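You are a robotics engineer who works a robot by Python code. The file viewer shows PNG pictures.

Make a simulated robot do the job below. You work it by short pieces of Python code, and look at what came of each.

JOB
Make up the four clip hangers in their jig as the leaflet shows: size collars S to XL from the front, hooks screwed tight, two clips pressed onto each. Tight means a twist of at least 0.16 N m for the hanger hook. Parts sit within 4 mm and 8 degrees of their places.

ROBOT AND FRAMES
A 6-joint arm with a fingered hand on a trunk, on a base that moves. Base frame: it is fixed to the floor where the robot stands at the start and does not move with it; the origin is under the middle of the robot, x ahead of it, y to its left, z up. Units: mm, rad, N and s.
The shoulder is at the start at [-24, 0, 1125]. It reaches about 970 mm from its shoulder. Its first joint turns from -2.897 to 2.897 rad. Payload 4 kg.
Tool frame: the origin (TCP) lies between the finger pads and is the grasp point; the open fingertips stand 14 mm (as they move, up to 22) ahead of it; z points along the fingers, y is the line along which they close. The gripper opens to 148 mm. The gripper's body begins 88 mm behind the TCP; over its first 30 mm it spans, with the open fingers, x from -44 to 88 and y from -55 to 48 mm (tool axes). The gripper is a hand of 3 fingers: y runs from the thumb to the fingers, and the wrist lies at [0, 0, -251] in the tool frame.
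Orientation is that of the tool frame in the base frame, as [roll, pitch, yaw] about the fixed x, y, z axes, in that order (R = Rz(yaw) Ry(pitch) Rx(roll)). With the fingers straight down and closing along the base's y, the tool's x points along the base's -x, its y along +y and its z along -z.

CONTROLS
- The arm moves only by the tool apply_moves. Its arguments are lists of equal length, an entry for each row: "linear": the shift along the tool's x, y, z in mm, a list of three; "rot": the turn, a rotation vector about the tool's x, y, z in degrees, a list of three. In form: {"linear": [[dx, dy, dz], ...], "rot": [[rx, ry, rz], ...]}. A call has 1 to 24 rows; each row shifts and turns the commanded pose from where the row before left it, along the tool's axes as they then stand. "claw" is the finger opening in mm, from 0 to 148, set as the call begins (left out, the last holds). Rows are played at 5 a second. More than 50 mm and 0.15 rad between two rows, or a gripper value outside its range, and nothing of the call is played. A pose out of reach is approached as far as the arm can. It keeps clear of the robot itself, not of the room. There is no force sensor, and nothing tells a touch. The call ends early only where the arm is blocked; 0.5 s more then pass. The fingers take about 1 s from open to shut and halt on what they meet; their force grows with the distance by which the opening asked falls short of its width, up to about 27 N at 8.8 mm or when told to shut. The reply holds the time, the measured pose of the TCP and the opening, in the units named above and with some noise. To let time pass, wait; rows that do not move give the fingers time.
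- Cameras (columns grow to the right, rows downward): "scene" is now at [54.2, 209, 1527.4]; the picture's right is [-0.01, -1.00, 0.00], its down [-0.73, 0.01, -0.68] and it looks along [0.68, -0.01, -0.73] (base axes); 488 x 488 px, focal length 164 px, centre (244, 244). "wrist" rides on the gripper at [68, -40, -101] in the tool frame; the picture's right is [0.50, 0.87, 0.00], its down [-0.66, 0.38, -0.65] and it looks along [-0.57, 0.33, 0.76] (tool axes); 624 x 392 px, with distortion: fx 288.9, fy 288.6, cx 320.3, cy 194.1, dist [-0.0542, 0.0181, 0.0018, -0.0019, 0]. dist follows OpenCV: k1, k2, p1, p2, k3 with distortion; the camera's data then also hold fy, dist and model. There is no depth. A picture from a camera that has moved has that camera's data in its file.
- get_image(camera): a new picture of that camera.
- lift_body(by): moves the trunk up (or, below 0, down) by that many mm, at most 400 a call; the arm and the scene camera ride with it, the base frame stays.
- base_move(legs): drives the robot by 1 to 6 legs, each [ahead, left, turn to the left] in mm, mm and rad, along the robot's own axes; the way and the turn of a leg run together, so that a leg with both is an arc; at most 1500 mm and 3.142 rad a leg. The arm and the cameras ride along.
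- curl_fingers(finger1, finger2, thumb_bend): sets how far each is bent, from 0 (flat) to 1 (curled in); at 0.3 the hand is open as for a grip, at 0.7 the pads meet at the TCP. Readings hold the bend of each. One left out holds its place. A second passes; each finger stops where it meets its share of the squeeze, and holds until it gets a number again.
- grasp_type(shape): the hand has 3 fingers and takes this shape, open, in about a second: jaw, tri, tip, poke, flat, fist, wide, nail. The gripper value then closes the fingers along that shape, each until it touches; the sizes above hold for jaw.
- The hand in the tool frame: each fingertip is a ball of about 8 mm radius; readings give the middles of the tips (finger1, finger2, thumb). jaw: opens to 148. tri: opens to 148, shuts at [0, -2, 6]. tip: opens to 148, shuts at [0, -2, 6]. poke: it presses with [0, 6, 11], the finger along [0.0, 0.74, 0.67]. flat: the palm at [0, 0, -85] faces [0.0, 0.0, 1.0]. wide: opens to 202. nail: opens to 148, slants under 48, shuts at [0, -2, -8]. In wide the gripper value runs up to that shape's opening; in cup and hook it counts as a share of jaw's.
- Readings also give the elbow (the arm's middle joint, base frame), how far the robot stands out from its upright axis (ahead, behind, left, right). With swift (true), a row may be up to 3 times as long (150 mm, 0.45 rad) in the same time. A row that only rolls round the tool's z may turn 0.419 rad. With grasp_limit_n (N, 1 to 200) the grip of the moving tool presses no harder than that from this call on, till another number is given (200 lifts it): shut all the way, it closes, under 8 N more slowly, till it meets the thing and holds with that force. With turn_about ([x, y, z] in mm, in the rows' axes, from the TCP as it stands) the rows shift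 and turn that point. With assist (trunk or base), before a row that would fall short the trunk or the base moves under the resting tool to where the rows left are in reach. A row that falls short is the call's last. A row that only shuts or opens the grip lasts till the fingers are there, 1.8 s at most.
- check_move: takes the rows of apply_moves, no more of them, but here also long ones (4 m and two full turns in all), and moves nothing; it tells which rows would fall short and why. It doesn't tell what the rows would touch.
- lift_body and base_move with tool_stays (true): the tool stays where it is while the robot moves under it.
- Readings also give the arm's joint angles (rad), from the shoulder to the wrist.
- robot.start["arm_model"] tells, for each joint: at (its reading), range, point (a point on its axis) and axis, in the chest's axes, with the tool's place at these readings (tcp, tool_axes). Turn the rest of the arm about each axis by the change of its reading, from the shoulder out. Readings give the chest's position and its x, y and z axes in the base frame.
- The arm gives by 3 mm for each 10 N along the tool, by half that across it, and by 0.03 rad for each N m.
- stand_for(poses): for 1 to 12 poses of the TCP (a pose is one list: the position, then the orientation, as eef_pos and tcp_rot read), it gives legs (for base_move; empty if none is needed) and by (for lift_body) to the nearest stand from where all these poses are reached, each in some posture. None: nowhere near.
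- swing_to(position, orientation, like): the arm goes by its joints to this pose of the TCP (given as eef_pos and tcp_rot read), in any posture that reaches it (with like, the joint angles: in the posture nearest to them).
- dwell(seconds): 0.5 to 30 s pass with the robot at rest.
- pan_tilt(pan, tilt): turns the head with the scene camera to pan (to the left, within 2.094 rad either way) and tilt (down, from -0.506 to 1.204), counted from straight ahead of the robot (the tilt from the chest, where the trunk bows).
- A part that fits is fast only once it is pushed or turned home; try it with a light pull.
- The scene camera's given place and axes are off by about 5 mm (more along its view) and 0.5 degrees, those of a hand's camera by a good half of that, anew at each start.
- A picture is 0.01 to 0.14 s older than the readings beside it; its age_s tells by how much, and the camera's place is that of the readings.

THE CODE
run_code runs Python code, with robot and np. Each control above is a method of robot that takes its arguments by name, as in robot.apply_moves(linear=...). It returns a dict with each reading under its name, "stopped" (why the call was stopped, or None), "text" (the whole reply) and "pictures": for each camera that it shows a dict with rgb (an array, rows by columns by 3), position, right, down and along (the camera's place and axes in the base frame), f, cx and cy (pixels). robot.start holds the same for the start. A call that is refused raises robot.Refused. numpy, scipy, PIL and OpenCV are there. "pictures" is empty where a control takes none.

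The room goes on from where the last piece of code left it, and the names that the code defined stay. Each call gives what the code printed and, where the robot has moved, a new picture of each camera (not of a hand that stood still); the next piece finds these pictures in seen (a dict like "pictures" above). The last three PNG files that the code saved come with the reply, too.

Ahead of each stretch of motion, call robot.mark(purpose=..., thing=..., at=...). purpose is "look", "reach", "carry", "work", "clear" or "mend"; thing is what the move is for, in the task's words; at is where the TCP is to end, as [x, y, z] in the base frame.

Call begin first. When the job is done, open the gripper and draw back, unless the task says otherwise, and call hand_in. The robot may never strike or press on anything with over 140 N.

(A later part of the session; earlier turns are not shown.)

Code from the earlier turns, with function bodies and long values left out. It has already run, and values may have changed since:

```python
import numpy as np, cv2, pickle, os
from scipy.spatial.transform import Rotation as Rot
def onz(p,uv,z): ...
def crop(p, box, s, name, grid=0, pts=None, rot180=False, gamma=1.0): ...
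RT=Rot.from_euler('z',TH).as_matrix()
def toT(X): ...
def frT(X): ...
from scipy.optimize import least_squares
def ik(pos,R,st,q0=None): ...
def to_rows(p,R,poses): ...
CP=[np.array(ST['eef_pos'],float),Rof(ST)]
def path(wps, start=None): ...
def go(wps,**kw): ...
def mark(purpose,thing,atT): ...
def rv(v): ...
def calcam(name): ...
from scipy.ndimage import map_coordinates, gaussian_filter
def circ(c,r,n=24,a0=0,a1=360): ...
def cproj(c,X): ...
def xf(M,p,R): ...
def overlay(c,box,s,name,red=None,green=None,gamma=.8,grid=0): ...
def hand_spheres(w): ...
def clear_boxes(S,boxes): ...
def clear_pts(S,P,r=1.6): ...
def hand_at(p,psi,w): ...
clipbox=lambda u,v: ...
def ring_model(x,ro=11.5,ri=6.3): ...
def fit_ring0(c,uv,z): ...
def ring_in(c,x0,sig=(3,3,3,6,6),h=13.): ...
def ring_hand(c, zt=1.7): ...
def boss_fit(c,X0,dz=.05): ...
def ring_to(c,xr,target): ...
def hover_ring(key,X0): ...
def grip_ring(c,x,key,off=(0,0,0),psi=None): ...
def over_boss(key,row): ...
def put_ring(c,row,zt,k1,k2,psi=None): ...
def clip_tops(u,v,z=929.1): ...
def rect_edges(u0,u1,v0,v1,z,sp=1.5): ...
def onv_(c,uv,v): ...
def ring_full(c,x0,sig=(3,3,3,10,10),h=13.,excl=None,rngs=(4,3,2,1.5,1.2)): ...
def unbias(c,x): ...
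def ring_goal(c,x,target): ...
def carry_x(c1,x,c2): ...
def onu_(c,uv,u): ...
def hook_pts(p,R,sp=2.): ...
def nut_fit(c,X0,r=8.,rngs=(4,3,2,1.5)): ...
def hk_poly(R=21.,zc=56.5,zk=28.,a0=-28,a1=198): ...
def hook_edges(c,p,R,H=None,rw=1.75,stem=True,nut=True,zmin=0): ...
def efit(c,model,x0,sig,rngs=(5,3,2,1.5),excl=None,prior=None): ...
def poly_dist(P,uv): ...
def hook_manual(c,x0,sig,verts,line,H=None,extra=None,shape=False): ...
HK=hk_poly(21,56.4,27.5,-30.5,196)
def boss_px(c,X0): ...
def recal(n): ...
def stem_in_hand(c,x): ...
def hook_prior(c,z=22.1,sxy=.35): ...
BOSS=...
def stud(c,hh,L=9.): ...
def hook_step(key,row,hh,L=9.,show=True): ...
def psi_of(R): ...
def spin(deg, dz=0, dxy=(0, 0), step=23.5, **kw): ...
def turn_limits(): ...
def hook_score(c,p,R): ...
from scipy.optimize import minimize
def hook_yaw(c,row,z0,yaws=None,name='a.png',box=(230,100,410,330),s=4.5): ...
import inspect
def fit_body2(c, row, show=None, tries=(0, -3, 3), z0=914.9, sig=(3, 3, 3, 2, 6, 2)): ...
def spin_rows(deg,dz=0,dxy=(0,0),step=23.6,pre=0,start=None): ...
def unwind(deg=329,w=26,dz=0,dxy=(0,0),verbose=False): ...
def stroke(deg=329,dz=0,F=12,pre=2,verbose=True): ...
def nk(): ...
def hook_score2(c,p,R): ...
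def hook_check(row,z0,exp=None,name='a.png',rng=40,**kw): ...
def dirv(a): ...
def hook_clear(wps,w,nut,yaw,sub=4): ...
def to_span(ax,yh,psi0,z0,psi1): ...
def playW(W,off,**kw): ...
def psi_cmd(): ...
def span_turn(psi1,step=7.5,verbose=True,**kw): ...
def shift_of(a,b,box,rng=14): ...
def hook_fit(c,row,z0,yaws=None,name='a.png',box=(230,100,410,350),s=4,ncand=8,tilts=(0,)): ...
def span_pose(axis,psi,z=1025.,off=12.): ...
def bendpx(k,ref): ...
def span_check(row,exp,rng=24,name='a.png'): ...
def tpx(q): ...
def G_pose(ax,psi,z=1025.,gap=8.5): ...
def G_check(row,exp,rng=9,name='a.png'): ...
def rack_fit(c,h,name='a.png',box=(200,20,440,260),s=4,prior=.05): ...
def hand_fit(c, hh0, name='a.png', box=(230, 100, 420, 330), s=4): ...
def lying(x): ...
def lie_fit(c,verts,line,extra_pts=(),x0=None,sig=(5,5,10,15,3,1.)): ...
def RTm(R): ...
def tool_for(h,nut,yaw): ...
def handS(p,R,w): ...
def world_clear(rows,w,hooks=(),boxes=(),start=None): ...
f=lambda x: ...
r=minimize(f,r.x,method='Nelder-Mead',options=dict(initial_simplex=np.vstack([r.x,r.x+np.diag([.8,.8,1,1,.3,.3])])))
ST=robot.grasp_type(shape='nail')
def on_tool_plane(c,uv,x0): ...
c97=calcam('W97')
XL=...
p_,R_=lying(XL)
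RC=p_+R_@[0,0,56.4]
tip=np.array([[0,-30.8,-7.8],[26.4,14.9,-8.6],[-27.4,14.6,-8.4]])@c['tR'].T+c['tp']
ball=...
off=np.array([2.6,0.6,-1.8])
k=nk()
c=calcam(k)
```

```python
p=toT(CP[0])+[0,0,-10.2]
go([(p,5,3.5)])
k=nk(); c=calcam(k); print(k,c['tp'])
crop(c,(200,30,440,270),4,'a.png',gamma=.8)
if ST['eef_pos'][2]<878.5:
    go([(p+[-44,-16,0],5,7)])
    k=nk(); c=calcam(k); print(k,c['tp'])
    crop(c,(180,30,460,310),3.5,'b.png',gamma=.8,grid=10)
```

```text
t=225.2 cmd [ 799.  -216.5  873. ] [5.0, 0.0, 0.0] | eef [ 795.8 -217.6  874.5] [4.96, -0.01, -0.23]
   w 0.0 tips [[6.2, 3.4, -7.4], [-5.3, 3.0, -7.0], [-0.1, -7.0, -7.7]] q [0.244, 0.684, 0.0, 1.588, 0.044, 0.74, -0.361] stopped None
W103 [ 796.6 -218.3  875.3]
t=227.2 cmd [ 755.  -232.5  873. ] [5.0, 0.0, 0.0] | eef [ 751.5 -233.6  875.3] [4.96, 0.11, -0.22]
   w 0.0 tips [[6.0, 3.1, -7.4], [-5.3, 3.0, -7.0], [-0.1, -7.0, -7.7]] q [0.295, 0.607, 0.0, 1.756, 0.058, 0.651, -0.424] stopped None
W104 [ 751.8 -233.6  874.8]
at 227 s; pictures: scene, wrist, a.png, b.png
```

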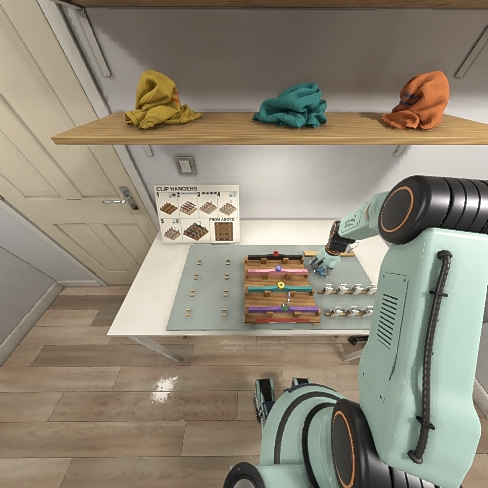

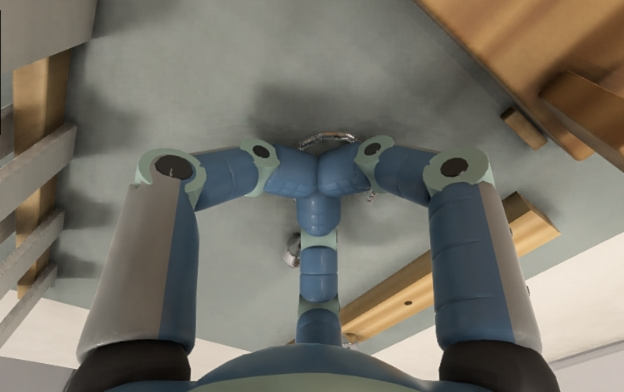

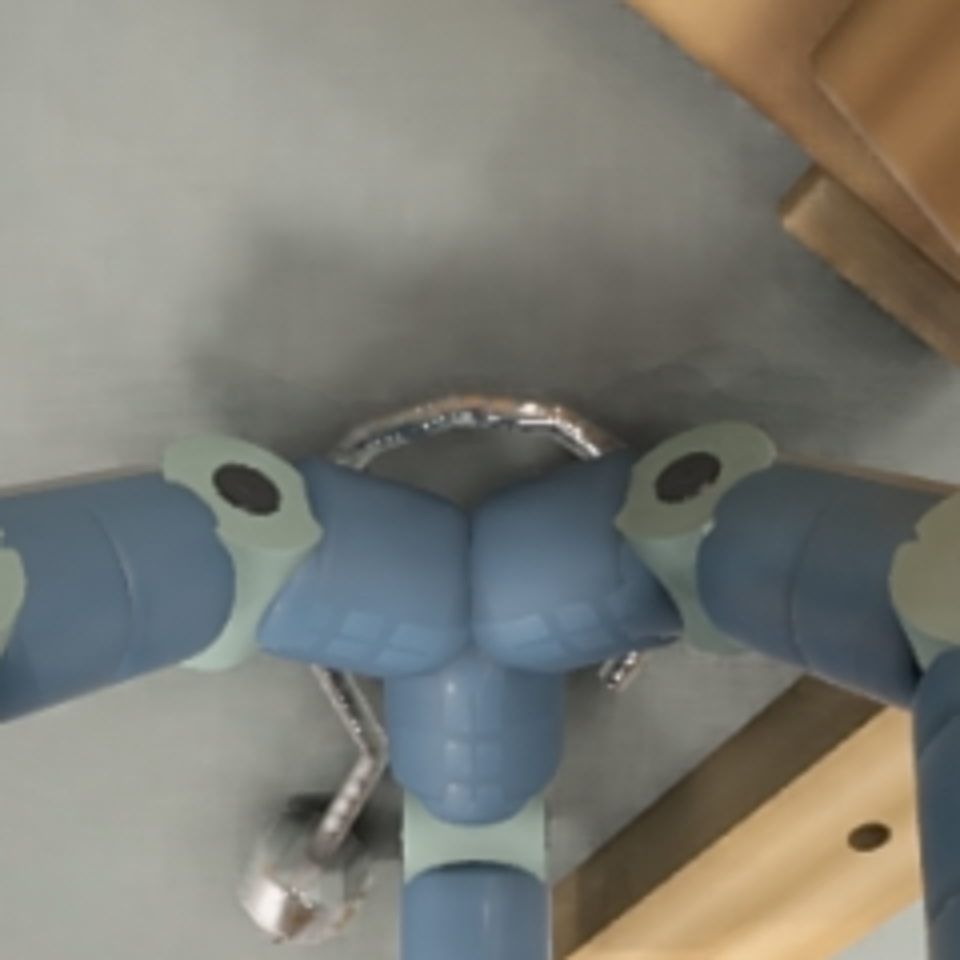

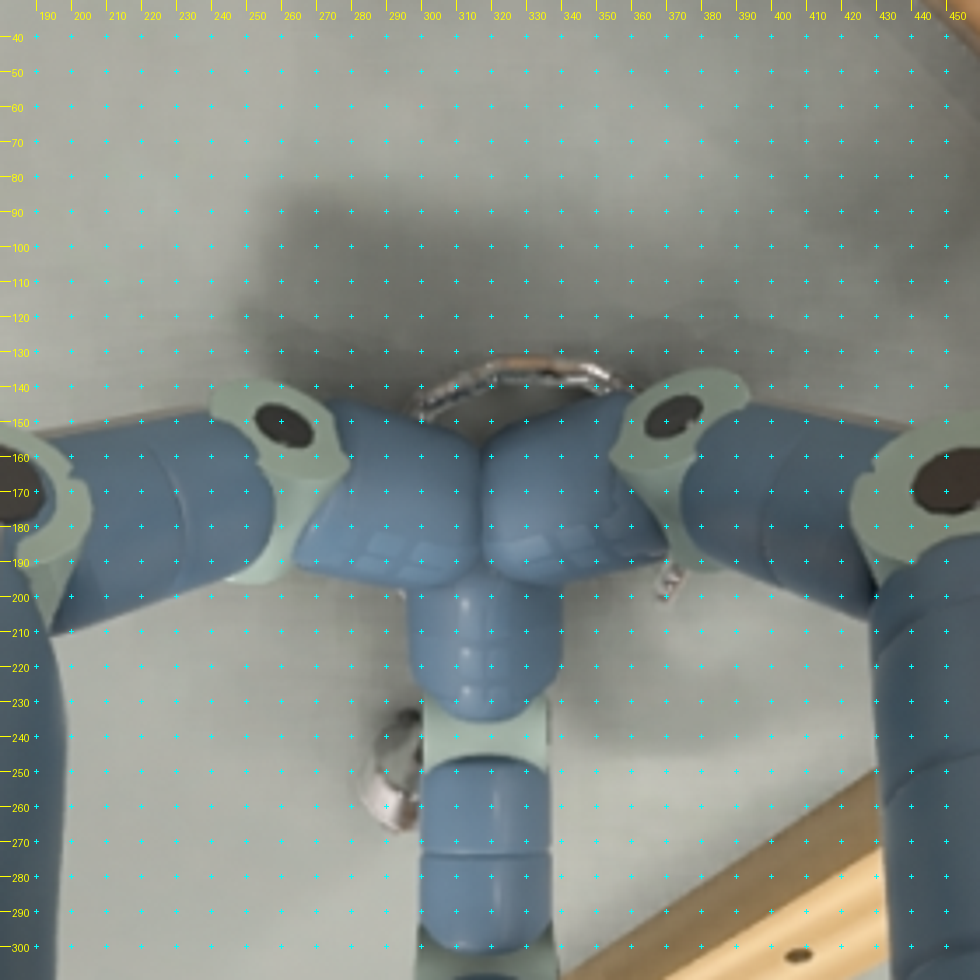

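```python
c=calcam('W104')
XL=lie_fit(c,[(11,(369,200))],[(300,146),(312,138),(330,134),(348,136),(356,140)],[((0,0,3.7),(298,250))],x0=np.array([775,-287,23,-2,-5,.6]),sig=(15,15,20,2,.5,.5))
p_,R_=lying(XL); vtx=p_+R_@[0,0,27.5]; psiV=XL[2]+22.5; print(vtx,psiV)
p=toT(CP[0])
go([(p+[0,0,14],5,7)],verbose=False)
go([(np.r_[vtx[:2],902]+off,psiV,20)],claw=24,grasp_limit_n=12)
k=nk(); c=calcam(k); print(k,c['tp'])
overlay(c,(200,30,440,270),4,'a.png',cproj(c,np.vstack([hook_pts(p_,R_,sp=3),xf(circ([0,0,0],8.,20),p_,R_)[:,:3]])),grid=10)
```

```text
[ 771.7 -284.1   15.1   -3.1   -4.3   -0.2] [0.4 0.2 0.5 1.  0.3 0.4] rms 1.28
[ 764.5 -257.6  878.3] 37.55509938856314
t=229.6 cmd [ 767.1 -257.   900.2] [37.56, 0.0, 0.0] | eef [ 764.7 -257.3  902. ] [37.61, 0.03, 0.02]
   w 23.6 tips [[16.7, 9.4, -8.2], [-16.9, 9.8, -8.3], [0.4, -20.0, -8.3]] q [0.333, 0.599, 0.0, 1.672, 0.066, 0.745, -1.033] stopped None
W105 [ 764.1 -257.4  902. ]
at 230 s; pictures: scene, wrist, a.png
```

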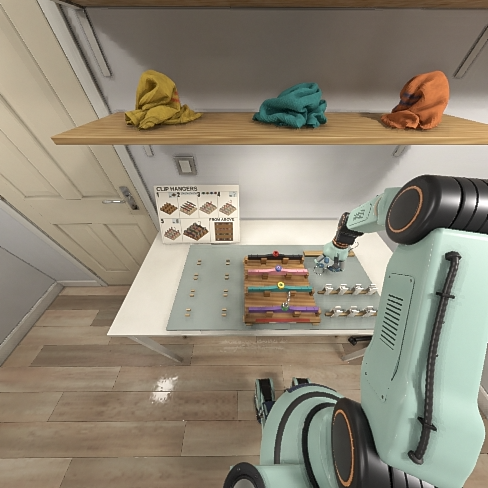

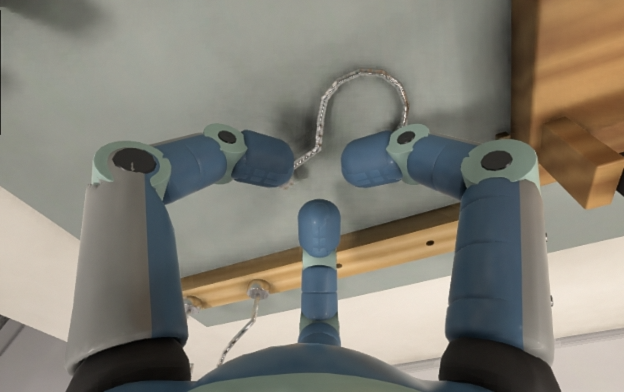

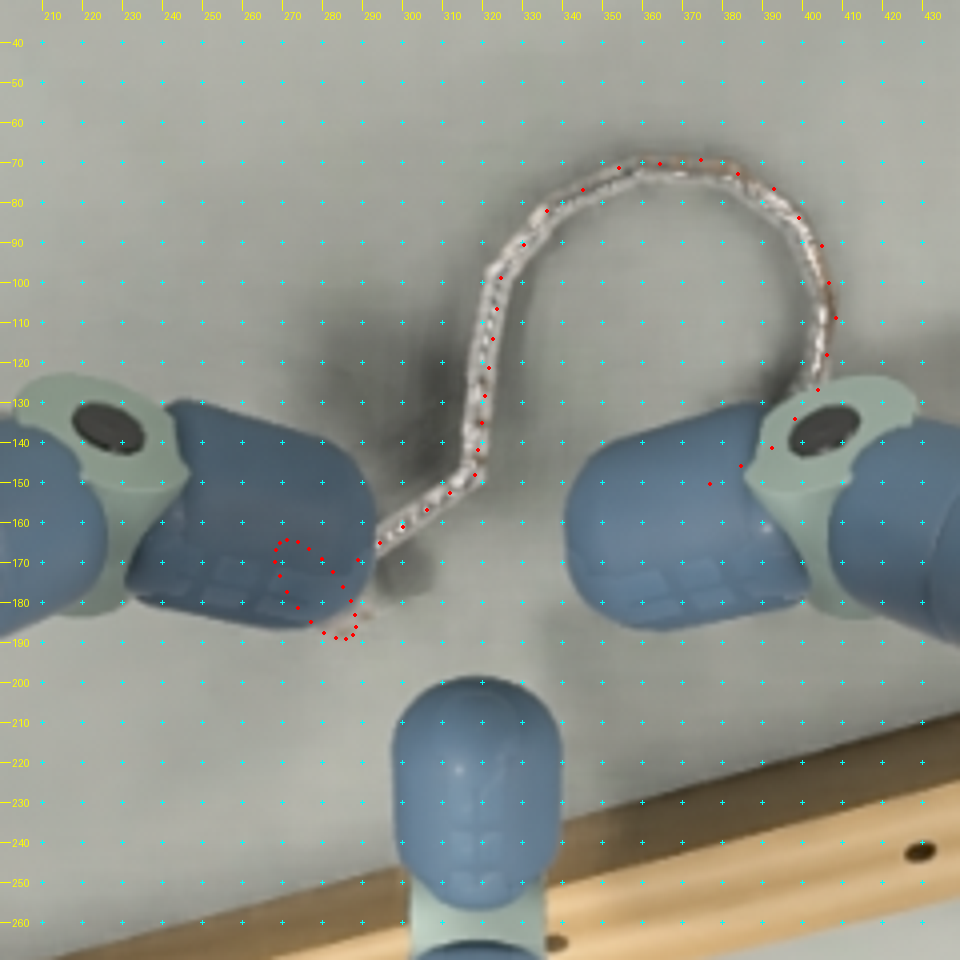

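```python
f=lambda x:-hook_score(c,*lying(x))+.05*(x[3]+2.5)**2+1*(x[4]+4.8)**2+2*(x[5]-.3)**2
r=minimize(f,XL,method='Nelder-Mead',options=dict(initial_simplex=np.vstack([XL,XL+np.diag([.8,.8,1,1,.3,.3])]))); print(np.round(r.x,2),r.fun); XL=r.x
p_,R_=lying(XL); vtx=p_+R_@[0,0,27.5]; psiV=XL[2]+22.5; O=vtx+1.0*dirv(psiV)
off=toT(CP[0])-c['tp']; print(off)
mark('mend','fallen hook: nail pinch at its bend',np.r_[O[:2],873])
go([(np.r_[O[:2],880]+off,psiV,11),(np.r_[O[:2],871.8]+off,psiV,3)],claw=24)
k=nk(); c=calcam(k); print(k,c['tp'])
r=minimize(f,XL,method='Nelder-Mead',options=dict(initial_simplex=np.vstack([XL,XL+np.diag([.8,.8,1,1,.3,.3])]))); print(np.round(r.x,2),r.fun)
p_,R_=lying(r.x); print('vertex in tool',c['tR'].T@(p_+R_@[0,0,27.5]-c['tp']))
overlay(c,(200,50,440,290),4,'a.png',cproj(c,np.vstack([hook_pts(p_,R_,sp=3),xf(circ([0,0,0],8.,20),p_,R_)[:,:3]])))
```

```text
[ 771.4 -284.8   14.4   -1.5   -4.8    0.3] -8.30546573016709
[ 3.   0.5 -1.8]
t=231.0 cmd [ 768.4 -257.2  870. ] [36.95, 0.0, 0.0] | eef [ 766.3 -256.1  873.7] [36.53, -0.06, 0.03]
   w 23.6 tips [[16.7, 9.4, -8.2], [-16.9, 9.8, -8.3], [0.4, -20.0, -8.3]] q [0.33, 0.654, 0.0, 1.669, 0.068, 0.695, -1.016] stopped None
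W106 [ 766.1 -256.5  873.5]
[ 771.9 -284.8   14.2   -1.1   -5.     0.2] -6.539436520847479
vertex in tool [-0.9 -1.8 -5. ]
at 231 s; pictures: scene, wrist, a.png
```

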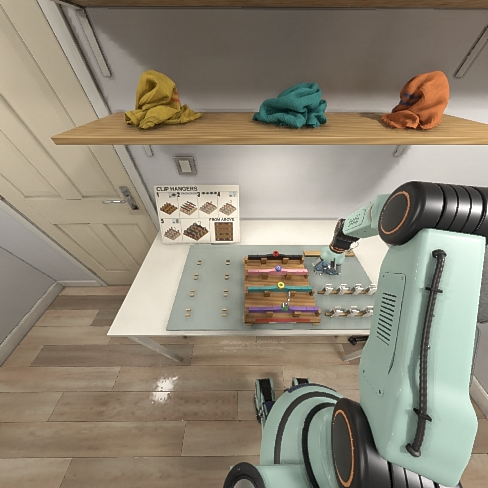

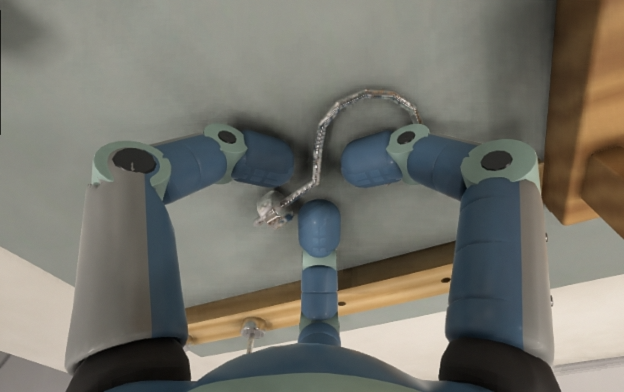

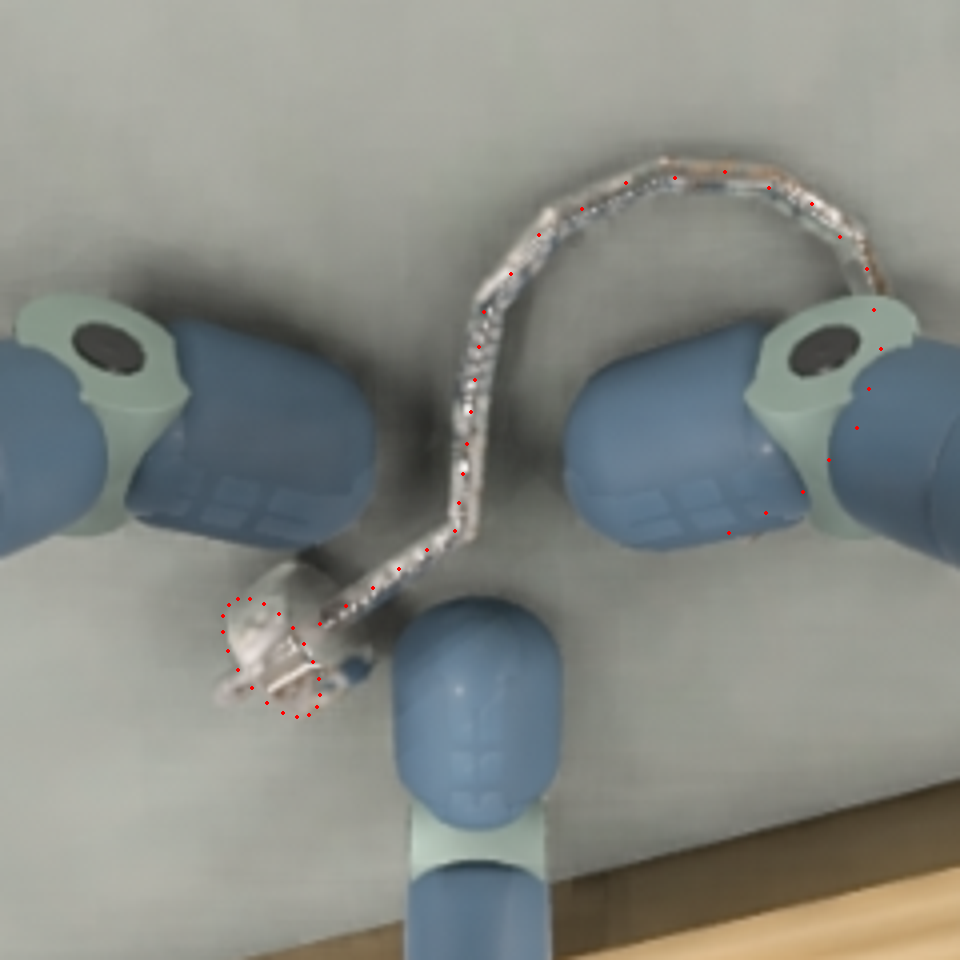

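```python
print(shift_of('W105','W106',(212,126,242,152),6),shift_of('W105','W106',(392,126,422,152),6),shift_of('W105','W106',(304,225,336,275),6))
print(shift_of('W105','W106',(262,160,290,184),6),shift_of('W105','W106',(345,160,375,184),6))
```

```text
(array([-0.2,  0.2]), 0.83) (array([0. , 0.1]), 0.99) (array([-0.1,  0.1]), 0.99)
(array([-0.3, -0.6]), 0.81) (array([-0.5,  0.1]), 0.9)
at 231 s; pictures: none, as the robot has not moved
```

```python
p=toT(CP[0])+[-0.8,-0.9,-2]
go([(p,CP[1],3)])
k=nk(); c=calcam(k); print(k,c['tp'])
print(shift_of('W105',k,(212,126,242,152),6),shift_of('W105',k,(392,126,422,152),6),shift_of('W105',k,(304,225,336,275),6))
```

```text
t=231.6 cmd [ 767.6 -258.1  868. ] [36.95, 0.0, 0.0] | eef [ 764.5 -258.1  872.1] [36.41, 0.19, -0.0]
   w 23.6 tips [[16.7, 9.4, -8.2], [-16.9, 9.8, -8.3], [0.4, -20.0, -8.3]] q [0.333, 0.654, 0.0, 1.672, 0.07, 0.689, -1.021] stopped None
W107 [ 764.4 -257.4  871.8]
(array([-0.1,  0.2]), 0.82) (array([0.1, 0.3]), 0.97) (array([0.1, 0.1]), 0.99)
at 232 s; pictures: scene, wrist
```

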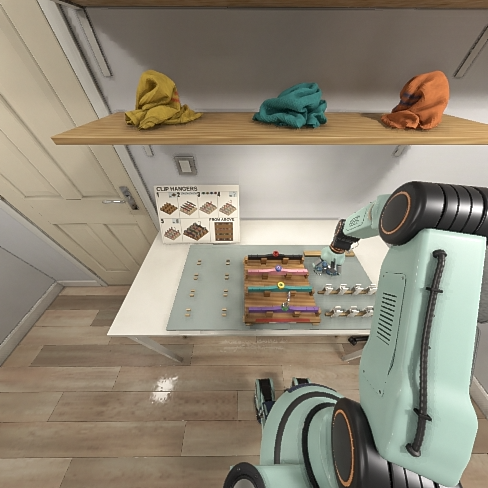

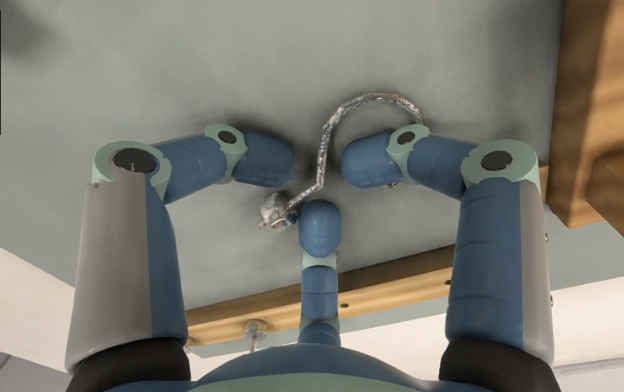

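```python
cs=[calcam(k) for k in ('W105','W106','W107')]
def pose_l(x): return lying(x)
def mod(c,x): 
    p,R=lying(x); return hook_edges(c,p,R,stem=True,nut=False,rw=1.7,zmin=10)
for c in cs+[calcam('W94'),calcam('W95'),calcam('W98'),calcam('W99')]:
    x0=XL.copy() if c['tp'][0]<790 else np.array([804.3,-271,6,-2.5,-5,.3])
    out=[]
    for dz in (-3,-1.5,0,1.5):
        d=(lying(x0)[0]-c['position']); x1=x0.copy(); x1[:2]+=d[:2]/d[2]*(dz-x0[5]); x1[5]=dz
        g=lambda y:-hook_score(c,*lying(np.r_[y,dz]))+.05*(y[3]+2.5)**2+1*(y[4]+4.8)**2
        rr=minimize(g,x1[:5],method='Nelder-Mead',options=dict(initial_simplex=np.vstack([x1[:5],x1[:5]+np.diag([.8,.8,1,1,.3])]),xatol=.02,fatol=.002))
        out.append((dz,round(-rr.fun,2),np.round(rr.x[:3],1).tolist()))
    print(np.round(c['tp'],1),out)
```

```text
[ 764.1 -257.4  902. ] [(-3, np.float64(7.2), [774.4, -286.6, 14.8]), (-1.5, np.float64(8.28), [771.8, -285.0, 14.2]), (0, np.float64(8.33), [771.5, -284.8, 14.5]), (1.5, np.float64(7.84), [771.0, -284.8, 14.9])]
[ 766.1 -256.5  873.5] [(-3, np.float64(6.31), [773.9, -285.5, 14.6]), (-1.5, np.float64(6.75), [772.8, -284.8, 14.3]), (0, np.float64(6.66), [772.0, -284.9, 14.2]), (1.5, np.float64(6.15), [771.0, -283.4, 14.8])]
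[ 764.4 -257.4  871.8] [(-3, np.float64(5.56), [774.2, -285.6, 14.8]), (-1.5, np.float64(5.3), [773.0, -285.8, 14.4]), (0, np.float64(6.0), [771.5, -284.5, 14.2]), (1.5, np.float64(5.61), [770.6, -283.7, 14.4])]
[ 804.7 -239.4  920.5] [(-3, np.float64(6.84), [806.1, -272.8, 7.5]), (-1.5, np.float64(7.27), [804.5, -272.1, 6.8]), (0, np.float64(7.17), [803.8, -271.6, 7.1]), (1.5, np.float64(7.74), [804.9, -270.0, 5.3])]
[ 800.9 -242.4  888.7] [(-3, np.float64(5.33), [806.8, -273.2, 5.8]), (-1.5, np.float64(5.11), [806.4, -272.4, 6.0]), (0, np.float64(7.1), [804.0, -270.3, 5.4]), (1.5, np.float64(7.08), [803.4, -270.1, 5.3])]
[ 802.5 -244.2  885.7] [(-3, np.float64(6.58), [806.4, -273.3, 7.2]), (-1.5, np.float64(7.75), [805.1, -271.8, 8.0]), (0, np.float64(7.38), [804.4, -271.6, 7.5]), (1.5, np.float64(7.31), [802.4, -270.7, 7.9])]
[ 802.5 -243.3  906.8] [(-3, np.float64(6.85), [806.8, -272.3, 5.4]), (-1.5, np.float64(7.0), [806.3, -272.2, 5.6]), (0, np.float64(7.05), [805.8, -272.0, 5.9]), (1.5, np.float64(5.62), [803.4, -269.7, 5.9])]
at 232 s; pictures: none, as the robot has not moved
```

```python
p=toT(CP[0])+[0.5,0.2,-1.0]
go([(p,CP[1],3,6)],claw=0,grasp_limit_n=5)
k=nk(); c=calcam(k); print(k,c['tp'])
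crop(c,(200,50,440,290),4,'a.png',gamma=.8)
go([(p+[0,0,8],CP[1],4),(p+[0,0,24],CP[1],8)])
k=nk(); c=calcam(k); print(k,c['tp'])
crop(c,(200,50,440,290),4,'b.png',gamma=.8,grid=10)
```

```text
t=233.3 cmd [ 768.1 -257.9  867. ] [36.95, 0.0, 0.0] | eef [ 764.7 -258.5  871.3] [36.64, 0.01, -0.07]
   w 5.6 tips [[6.6, 5.0, -9.3], [-6.7, 5.2, -8.6], [0.1, -10.4, -9.3]] q [0.332, 0.66, 0.0, 1.669, 0.068, 0.689, -1.019] stopped None
W108 [ 764.6 -259.2  870.5]
t=234.6 cmd [ 768.1 -257.9  891. ] [36.95, 0.0, 0.0] | eef [ 764.3 -259.   891.3] [36.64, 0.01, -0.07]
   w 4.2 tips [[7.6, 4.2, -9.1], [-7.5, 3.0, -9.5], [0.1, -10.4, -9.3]] q [0.333, 0.618, 0.0, 1.669, 0.066, 0.731, -1.018] stopped None
W109 [ 764.9 -258.3  891.6]
at 235 s; pictures: scene, wrist, a.png, b.png
```

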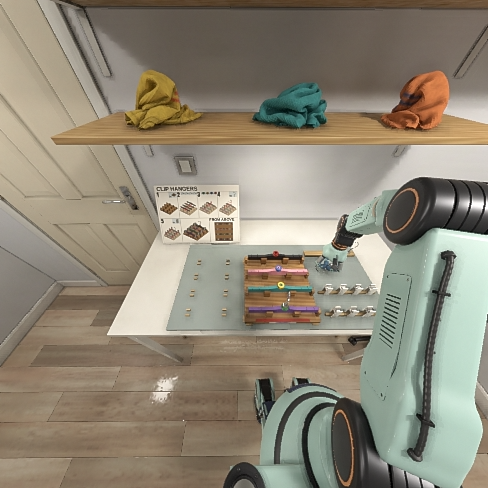

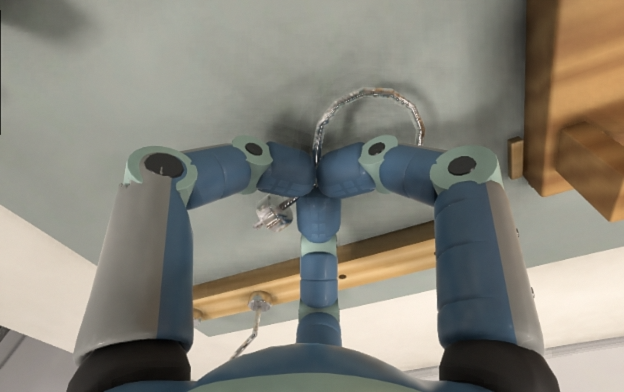

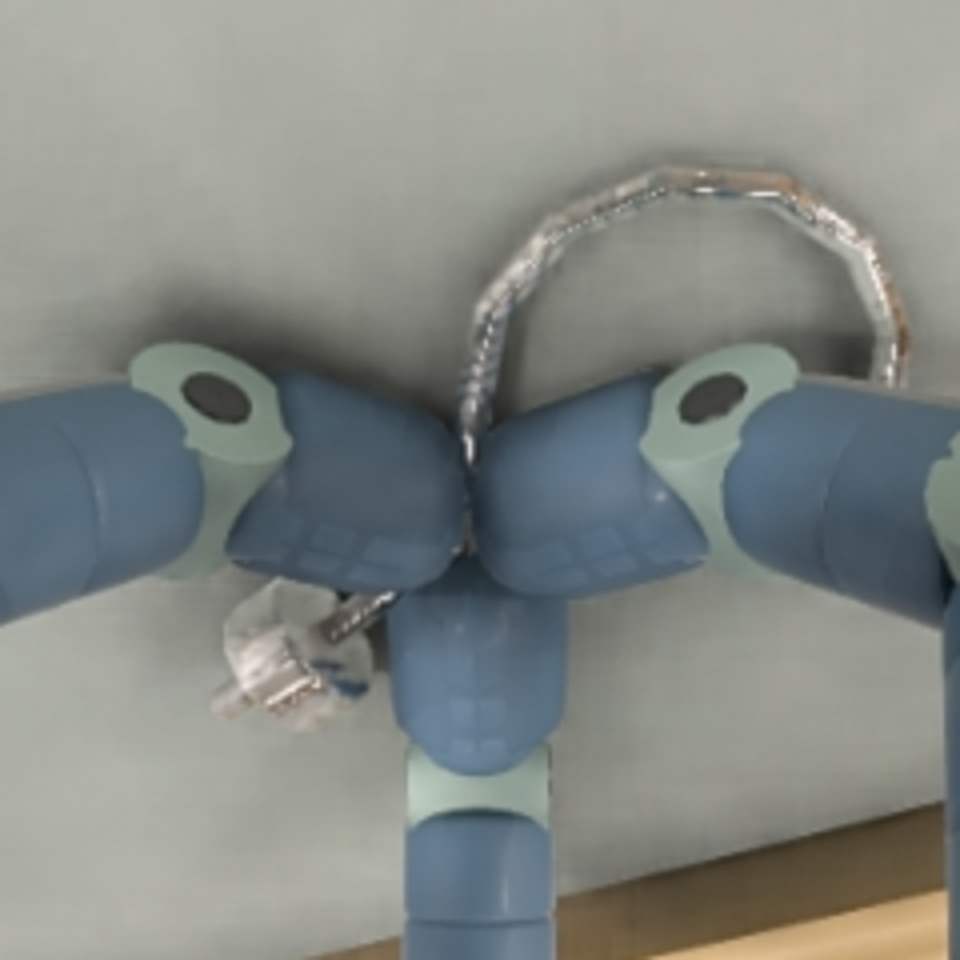

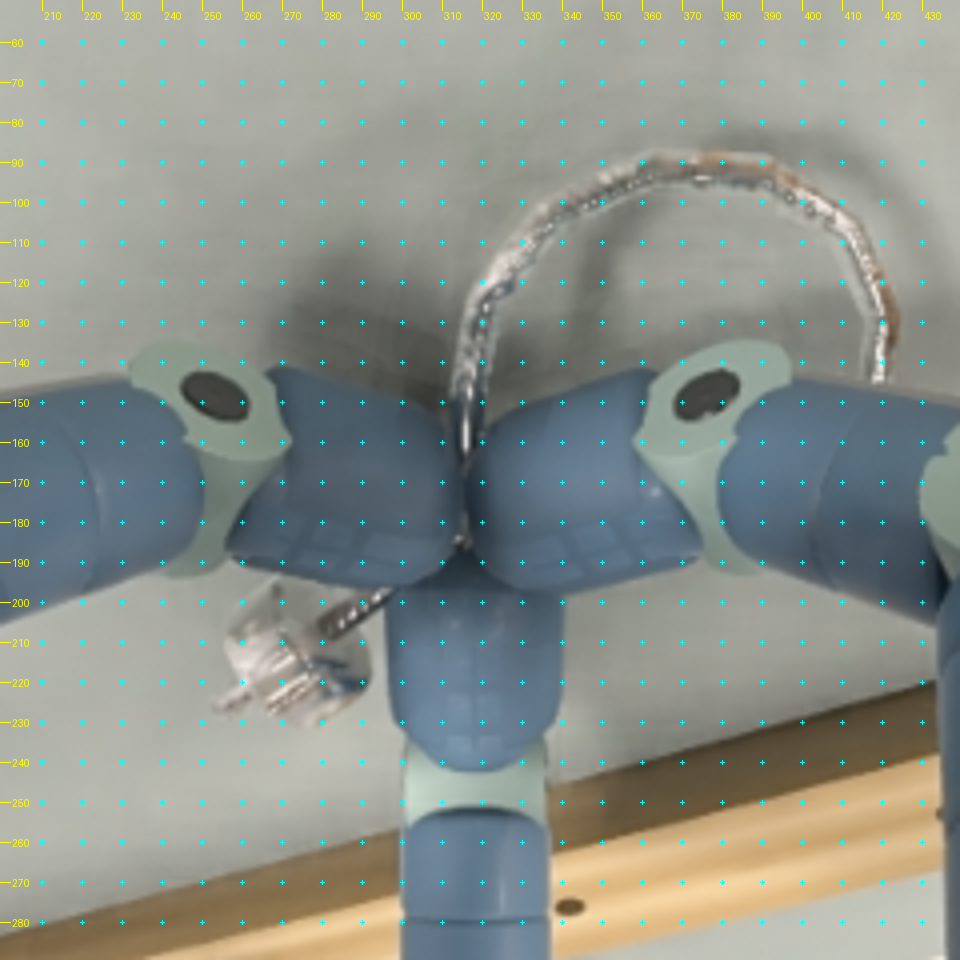

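```python
def hscoreV(c,p,R):
    # ring, diagonal and the visible bit of stem
    if 'GM' not in c: hook_score(c,p,R)
    M=hook_edges(c,p,R,stem=True,nut=False,rw=1.7,zmin=9); loc=(M[:,:3]-p)@R
    keepm=(loc[:,2]<16.5)|((loc[:,2]>37)&~((loc[:,1]>12)&(loc[:,2]<68))); M=M[keepm]
    M=np.vstack([M,M[:6]])
    uv=cproj(c,M[:,:3]); t=cproj(c,M[:,:3]+.1*M[:,3:])-uv; t/=np.linalg.norm(t,axis=1)[:,None]; s=0
    for gy,gx in c['GM']:
        a=map_coordinates(gx,[uv[:,1],uv[:,0]],order=1); b=map_coordinates(gy,[uv[:,1],uv[:,0]],order=1)
        s=s+(a*t[:,1]-b*t[:,0])**2-(a*t[:,0]+b*t[:,1])**2
    return np.mean(np.minimum(np.sqrt(np.maximum(s,0)),12))
c=calcam('W109')
p_,R_=lying(XL); c8=calcam('W108'); h0=(c8['tR'].T@(p_-c8['tp']),c8['tR'].T@R_)
def hv(x,h0=h0):
    v=h0[0]+h0[1]@[0,0,27.5]; R=rv(x[3:])@h0[1]; return v+x[:3]-R@[0,0,27.5],R
def V_fit(c,verts,line,pts,x0=np.zeros(6),sig=(2,2,.8,4,4,4)):
    def f(x):
        p,R=hv(x); p=c['tp']+c['tR']@p; R=c['tR']@R; P=cproj(c,HK@R.T+p)
        e=[(P[k]-uv)/1. for k,uv in verts]+[[poly_dist(P,np.array(uv))/.5] for uv in line]+[(cproj(c,(p+R@np.array(q,float))[None])[0]-uv)/sd for q,uv,sd in pts]
        return np.r_[np.concatenate(e),(x-x0)/sig]
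    s=least_squares(f,x0); print(np.round(s.x,2).tolist(),np.round(np.sqrt(np.diag(np.linalg.pinv(s.jac.T@s.jac))),2).tolist(),'rms',np.sqrt(np.mean(s.fun**2)).round(2)); return s.x
crop(c,(240,180,310,245),14,'b.png',gamma=.8,grid=5)
xV=V_fit(c,[(2,(319.5,123.5)),(3,(336,102.5)),(4,(362.5,91.5))],[(316,150),(317,135),(327,113),(349,96.5),(376,91),(400,98.5),(415,116),(420,137),(288,202),(282,205.5),(296,197.5)],[])
hV=hv(xV); print('vertex',hV[0]+hV[1]@[0,0,27.5],'hook axis in tool',hV[1][:,2],'normal',hV[1][:,0])
def drawV(c,h,name,box=(230,70,440,250),s=5,extra=None):
    p=c['tp']+c['tR']@h[0]; R=c['tR']@h[1]
    overlay(c,box,s,name,cproj(c,np.vstack([hook_pts(p,R,sp=3),xf(circ([0,0,0],8.,20),p,R)[:,:3],xf(circ([0,0,7.5],8.,20),p,R)[:,:3],xf(circ([0,0,-10],2.,10),p,R)[:,:3]])),None if extra is None else cproj(c,extra))
drawV(c,hV,'a.png')
```

```text
[0.1, -4.47, -2.43, -4.41, -9.25, 2.23] [0.26, 0.3, 0.67, 1.84, 1.23, 0.46] rms 1.99
vertex [  0.9  -3.9 -10.5] hook axis in tool [0.9 0.4 0.2] normal [ 0.2 -0.1 -1. ]
at 235 s; pictures: b.png, a.png
```

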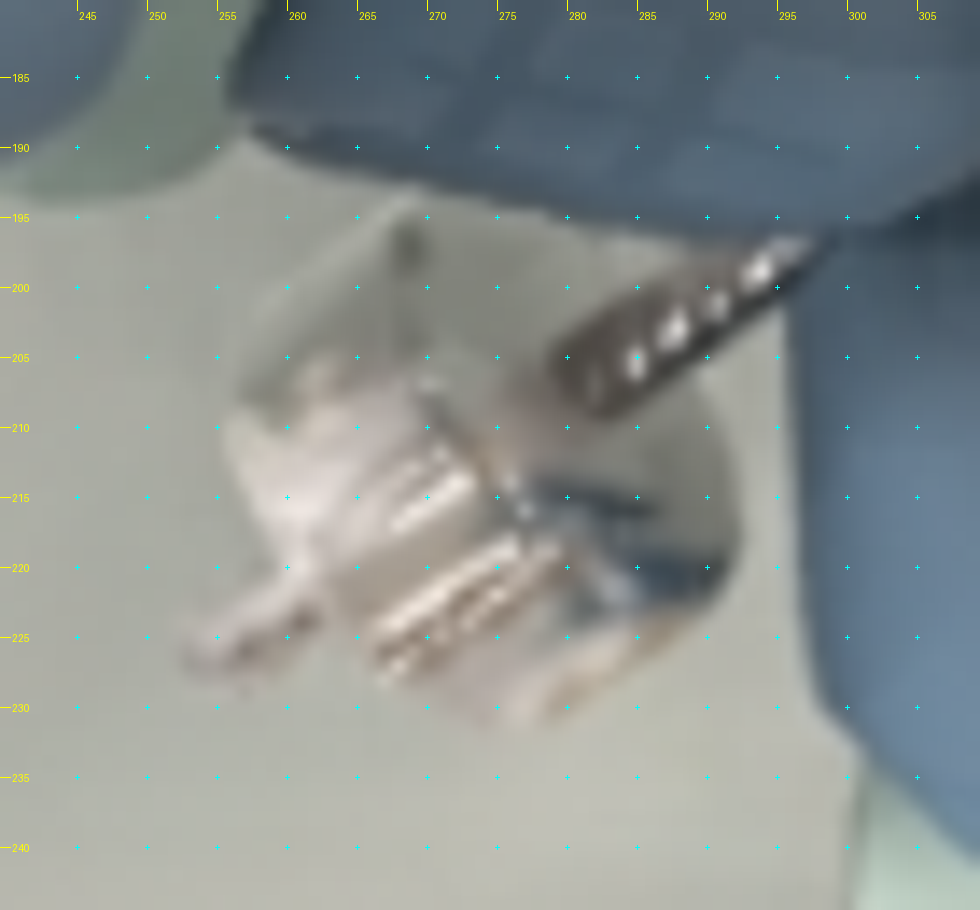

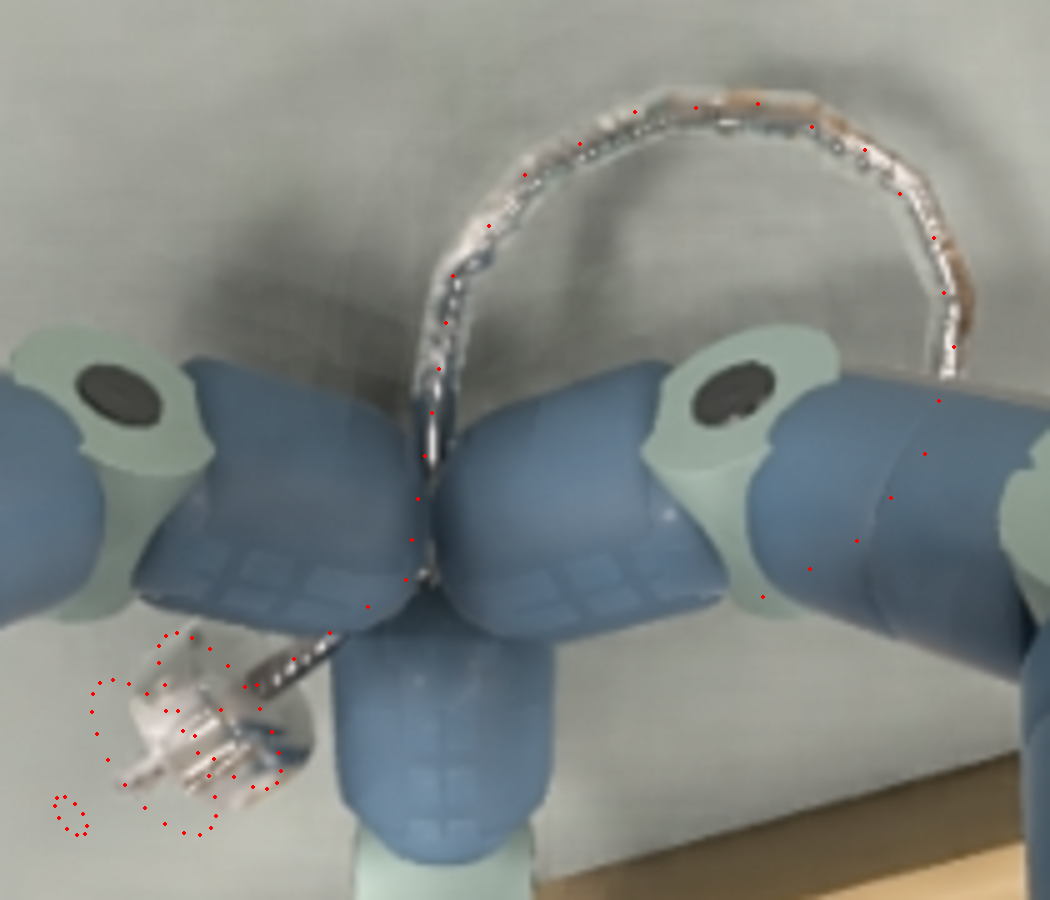

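```python
LINE=[(316,150),(317,135),(319.5,124),(327,113),(336,102.5),(349,96.5),(362.5,91.5),(376,91),(391,92.5),(400,98.5),(410.5,106),(415,116),(420.5,128),(420,137),(288,202.5),(282,206),(296,197.5)]
xV=V_fit(c,[(1,(315.5,185.5))],LINE,[((0,0,7.5),(279.3,208),.8)],sig=(2,2,1.2,5,5,5))
hV=hv(xV); print('vertex',np.round(hV[0]+hV[1]@[0,0,27.5],2),'hook axis in tool',np.round(hV[1][:,2],3).tolist(),'normal',np.round(hV[1][:,0],3).tolist())
p=c['tp']+c['tR']@hV[0]; R=c['tR']@hV[1]
for L in (0,4,6,8,10,12): print(L,cproj(c,(p+R@[0,0,-L])[None])[0])
drawV(c,hV,'a.png'); drawV(c,hV,'b.png',(240,180,310,245),14)
print('creep since shutting (px):',shift_of('W108','W109',(255,205,290,232),6),shift_of('W108','W109',(340,84,410,108),6))
```

```text
[-0.95, -2.84, 0.74, -1.72, -1.18, -2.0] [0.15, 0.2, 0.41, 1.28, 0.94, 0.4] rms 1.57
vertex [-0.2 -2.3 -7.3] hook axis in tool [0.934, 0.345, 0.091] normal [0.106, -0.026, -0.994]
0 [268.2 217.1]
4 [262.2 221.5]
6 [259.3 223.7]
8 [256.4 225.8]
10 [253.5 228. ]
12 [250.7 230.1]
creep since shutting (px): (array([-0.1, -0.9]), 0.9) (array([-2.4, -3.3]), 0.37)
at 235 s; pictures: a.png, b.png
```

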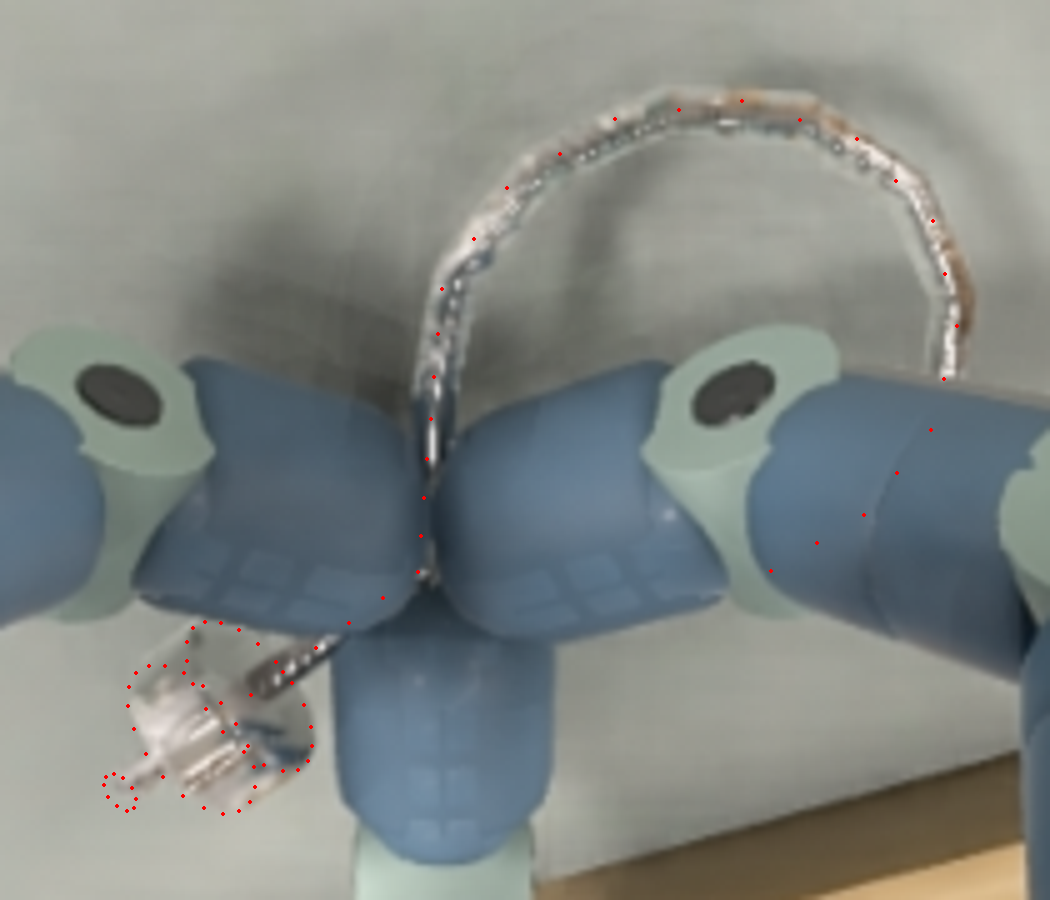

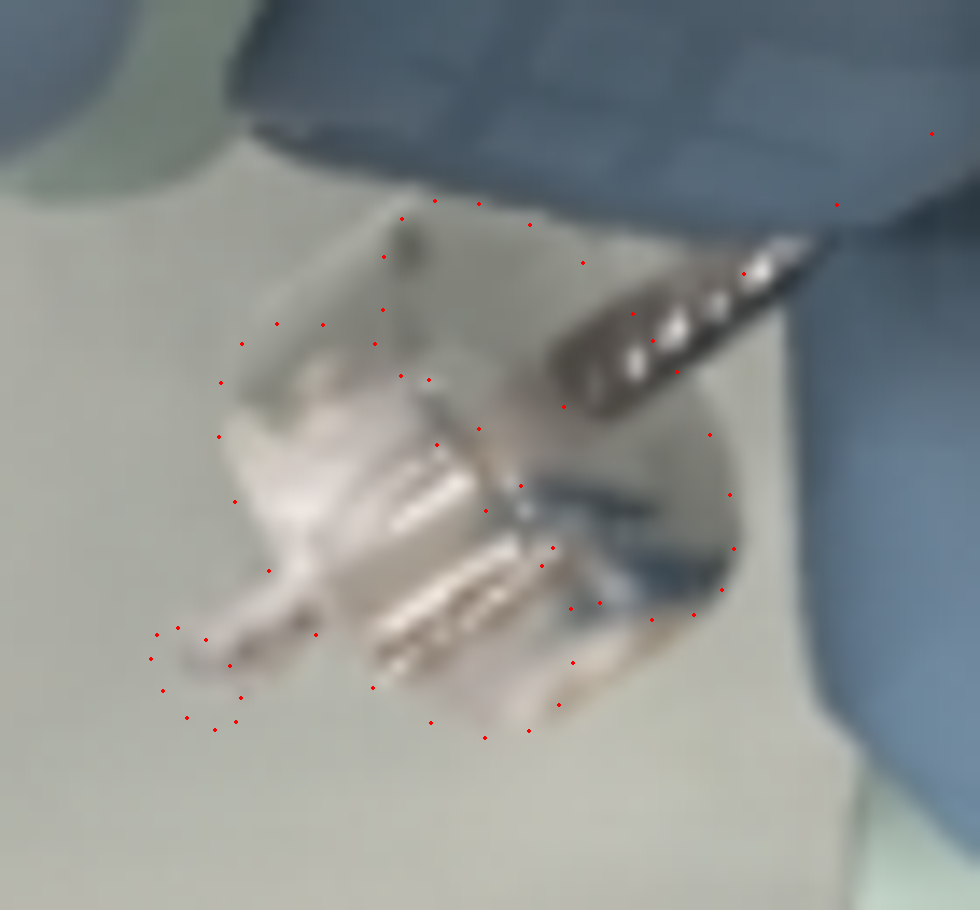

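```python
def nail_spheres():
    pts=[]
    for a,b,ra,rb,n in [((10,-8),(31,-16),10,10,4),((31,-16),(53,-45),10,11.5,6),((53,-45),(37,-88),11.5,12,6),((37,-88),(37,-125),14,14,4)]:
        for t in np.linspace(0,1,n): pts.append([a[0]+(b[0]-a[0])*t,a[1]+(b[1]-a[1])*t,ra+(rb-ra)*t])
    F=np.array(pts); out=[np.c_[F[:,0]*np.cos(a),F[:,0]*np.sin(a),F[:,1],F[:,2]] for a in np.radians([30,150,270])]
    out.append([[72,-42,-104,20],[55,-32,-110,14],[0,0,-125,42],[0,0,-160,45],[0,0,-200,45],[0,0,-251,60]]); return np.vstack(out)
NS=nail_spheres()
OBST=[([839,-440,872],[868,-183,886]),([510,-161,872],[840,120,892]),([540,-415,872],[656,-208,930]),([851,-432,872],[856,-320,966]),([532,-30,872],[578,-10,1044])]
for i in range(4): OBST+= [([BOSS[i][0]-6,-146,892],[BOSS[i][0]+6,106,939.5]),([BOSS[i][0]-6,-62,892],[BOSS[i][0]+6,22,947.6]),([BOSS[i][0]-12,-33,940],[BOSS[i][0]+12,-8,963]),([BOSS[i][0]-14,-156,892],[BOSS[i][0]+14,-58,930.5])]
def path_report(rows,h,q0=None):
    q=np.array(ST['joint angles']) if q0 is None else q0
    for p,R in rows:
        pT=toT(p); RR=RT.T@R; S=np.c_[NS[:,:3]@RR.T+pT,NS[:,3]]
        Pk=hook_pts(pT+RR@h[0],RR@h[1],3.); Pk=np.vstack([np.c_[Pk,np.full(len(Pk),1.7)],np.r_[pT+RR@(h[0]+h[1]@[0,0,3.7]),9],np.r_[pT+RR@(h[0]+h[1]@[0,0,-7]),2]])
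        q,e,pts=ik(p,R,ST,q0=q); el,wr=toT(pts[3]),toT(pts[5]); fa=np.array([np.r_[wr+(el-wr)*t,58] for t in np.linspace(0,1,8)])
        print(np.round(pT).tolist(),'hand',round(clear_boxes(S,OBST)),'hook',round(clear_boxes(Pk,OBST)),'forearm',round(clear_boxes(fa,OBST)),'q',np.round(q,2).tolist(),round(e,1))
YAWI=-74
pF,RF=tool_for(hV,[*BOSS[2][:2],969],YAWI); RF=rv([-1.5,0,0])@RF; pF=np.r_[BOSS[2][:2],969]-RF@hV[0]; print(pF,RF[:,2])
pc,Rc_=toT(CP[0]),RT.T@CP[1]; dR=Rot.from_matrix(Rc_.T@RF).as_rotvec(); print(np.degrees(np.linalg.norm(dR)))
mid=lambda t:RT@Rc_@Rot.from_rotvec(dR*t).as_matrix()
rows=path([([760,-245,950],mid(.15),25),([740,-160,1015],mid(.55),30),(pF+[0,0,24]+[2.5,0,-1],mid(1.),30)])
path_report(rows+[(frT(pF),RT@RF)],hV)
L,A=to_rows(CP[0],CP[1],rows+[(frT(pF),RT@RF)]); print(robot.check_move(linear=L,rot=A)['text'])
```

```text
[714.6 -13.  997.9] [-0.3  0.9  0.1]
93.81022348457887
[765.0, -254.0, 911.0] hand 44 hook 51 forearm 157 q [0.36, 0.61, 0.0, 1.61, 0.15, 0.85, -1.1] 0.0
[763.0, -249.0, 930.0] hand 46 hook 51 forearm 169 q [0.38, 0.61, 0.0, 1.57, 0.21, 0.96, -1.16] 0.0
[760.0, -245.0, 950.0] hand 51 hook 57 forearm 181 q [0.41, 0.6, 0.0, 1.52, 0.27, 1.07, -1.21] 0.0
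[756.0, -228.0, 963.0] hand 65 hook 61 forearm 181 q [0.42, 0.63, 0.0, 1.47, 0.35, 1.21, -1.25] 0.0
[752.0, -211.0, 976.0] hand 69 hook 67 forearm 179 q [0.44, 0.65, 0.0, 1.43, 0.43, 1.34, -1.28] 0.0
[748.0, -194.0, 989.0] hand 69 hook 76 forearm 173 q [0.45, 0.68, 0.0, 1.39, 0.5, 1.46, -1.3] 0.0
[744.0, -177.0, 1002.0] hand 68 hook 70 forearm 164 q [0.45, 0.71, 0.0, 1.36, 0.57, 1.57, -1.31] 0.0
[740.0, -160.0, 1015.0] hand 68 hook 67 forearm 152 q [0.45, 0.74, 0.0, 1.34, 0.64, 1.67, -1.32] 0.0
[736.0, -135.0, 1016.0] hand 61 hook 55 forearm 128 q [0.44, 0.77, 0.0, 1.36, 0.71, 1.73, -1.33] 0.0
[732.0, -111.0, 1017.0] hand 53 hook 50 forearm 102 q [0.42, 0.8, 0.0, 1.38, 0.78, 1.79, -1.34] 0.0
[729.0, -86.0, 1018.0] hand 48 hook 47 forearm 76 q [0.39, 0.83, 0.0, 1.4, 0.86, 1.84, -1.36] 0.0
[725.0, -62.0, 1019.0] hand 43 hook 40 forearm 52 q [0.37, 0.87, 0.0, 1.42, 0.93, 1.89, -1.38] 0.0
[721.0, -37.0, 1020.0] hand 32 hook 26 forearm 37 q [0.33, 0.91, 0.0, 1.45, 1.0, 1.94, -1.4] 0.0
[717.0, -13.0, 1021.0] hand 14 hook 20 forearm 37 q [0.29, 0.95, 0.0, 1.48, 1.08, 1.99, -1.42] 0.0
[715.0, -13.0, 998.0] hand 6 hook -2 forearm 32 q [0.29, 0.99, 0.0, 1.46, 1.07, 1.97, -1.45] 0.0
every row is in reach
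fingertips at the last pose, as now bent (base frame): [[691.0, 189.0, 1008.0], [695.0, 192.0, 994.0], [682.0, 183.0, 996.0]]
at 235 s; pictures: scene, wrist
```

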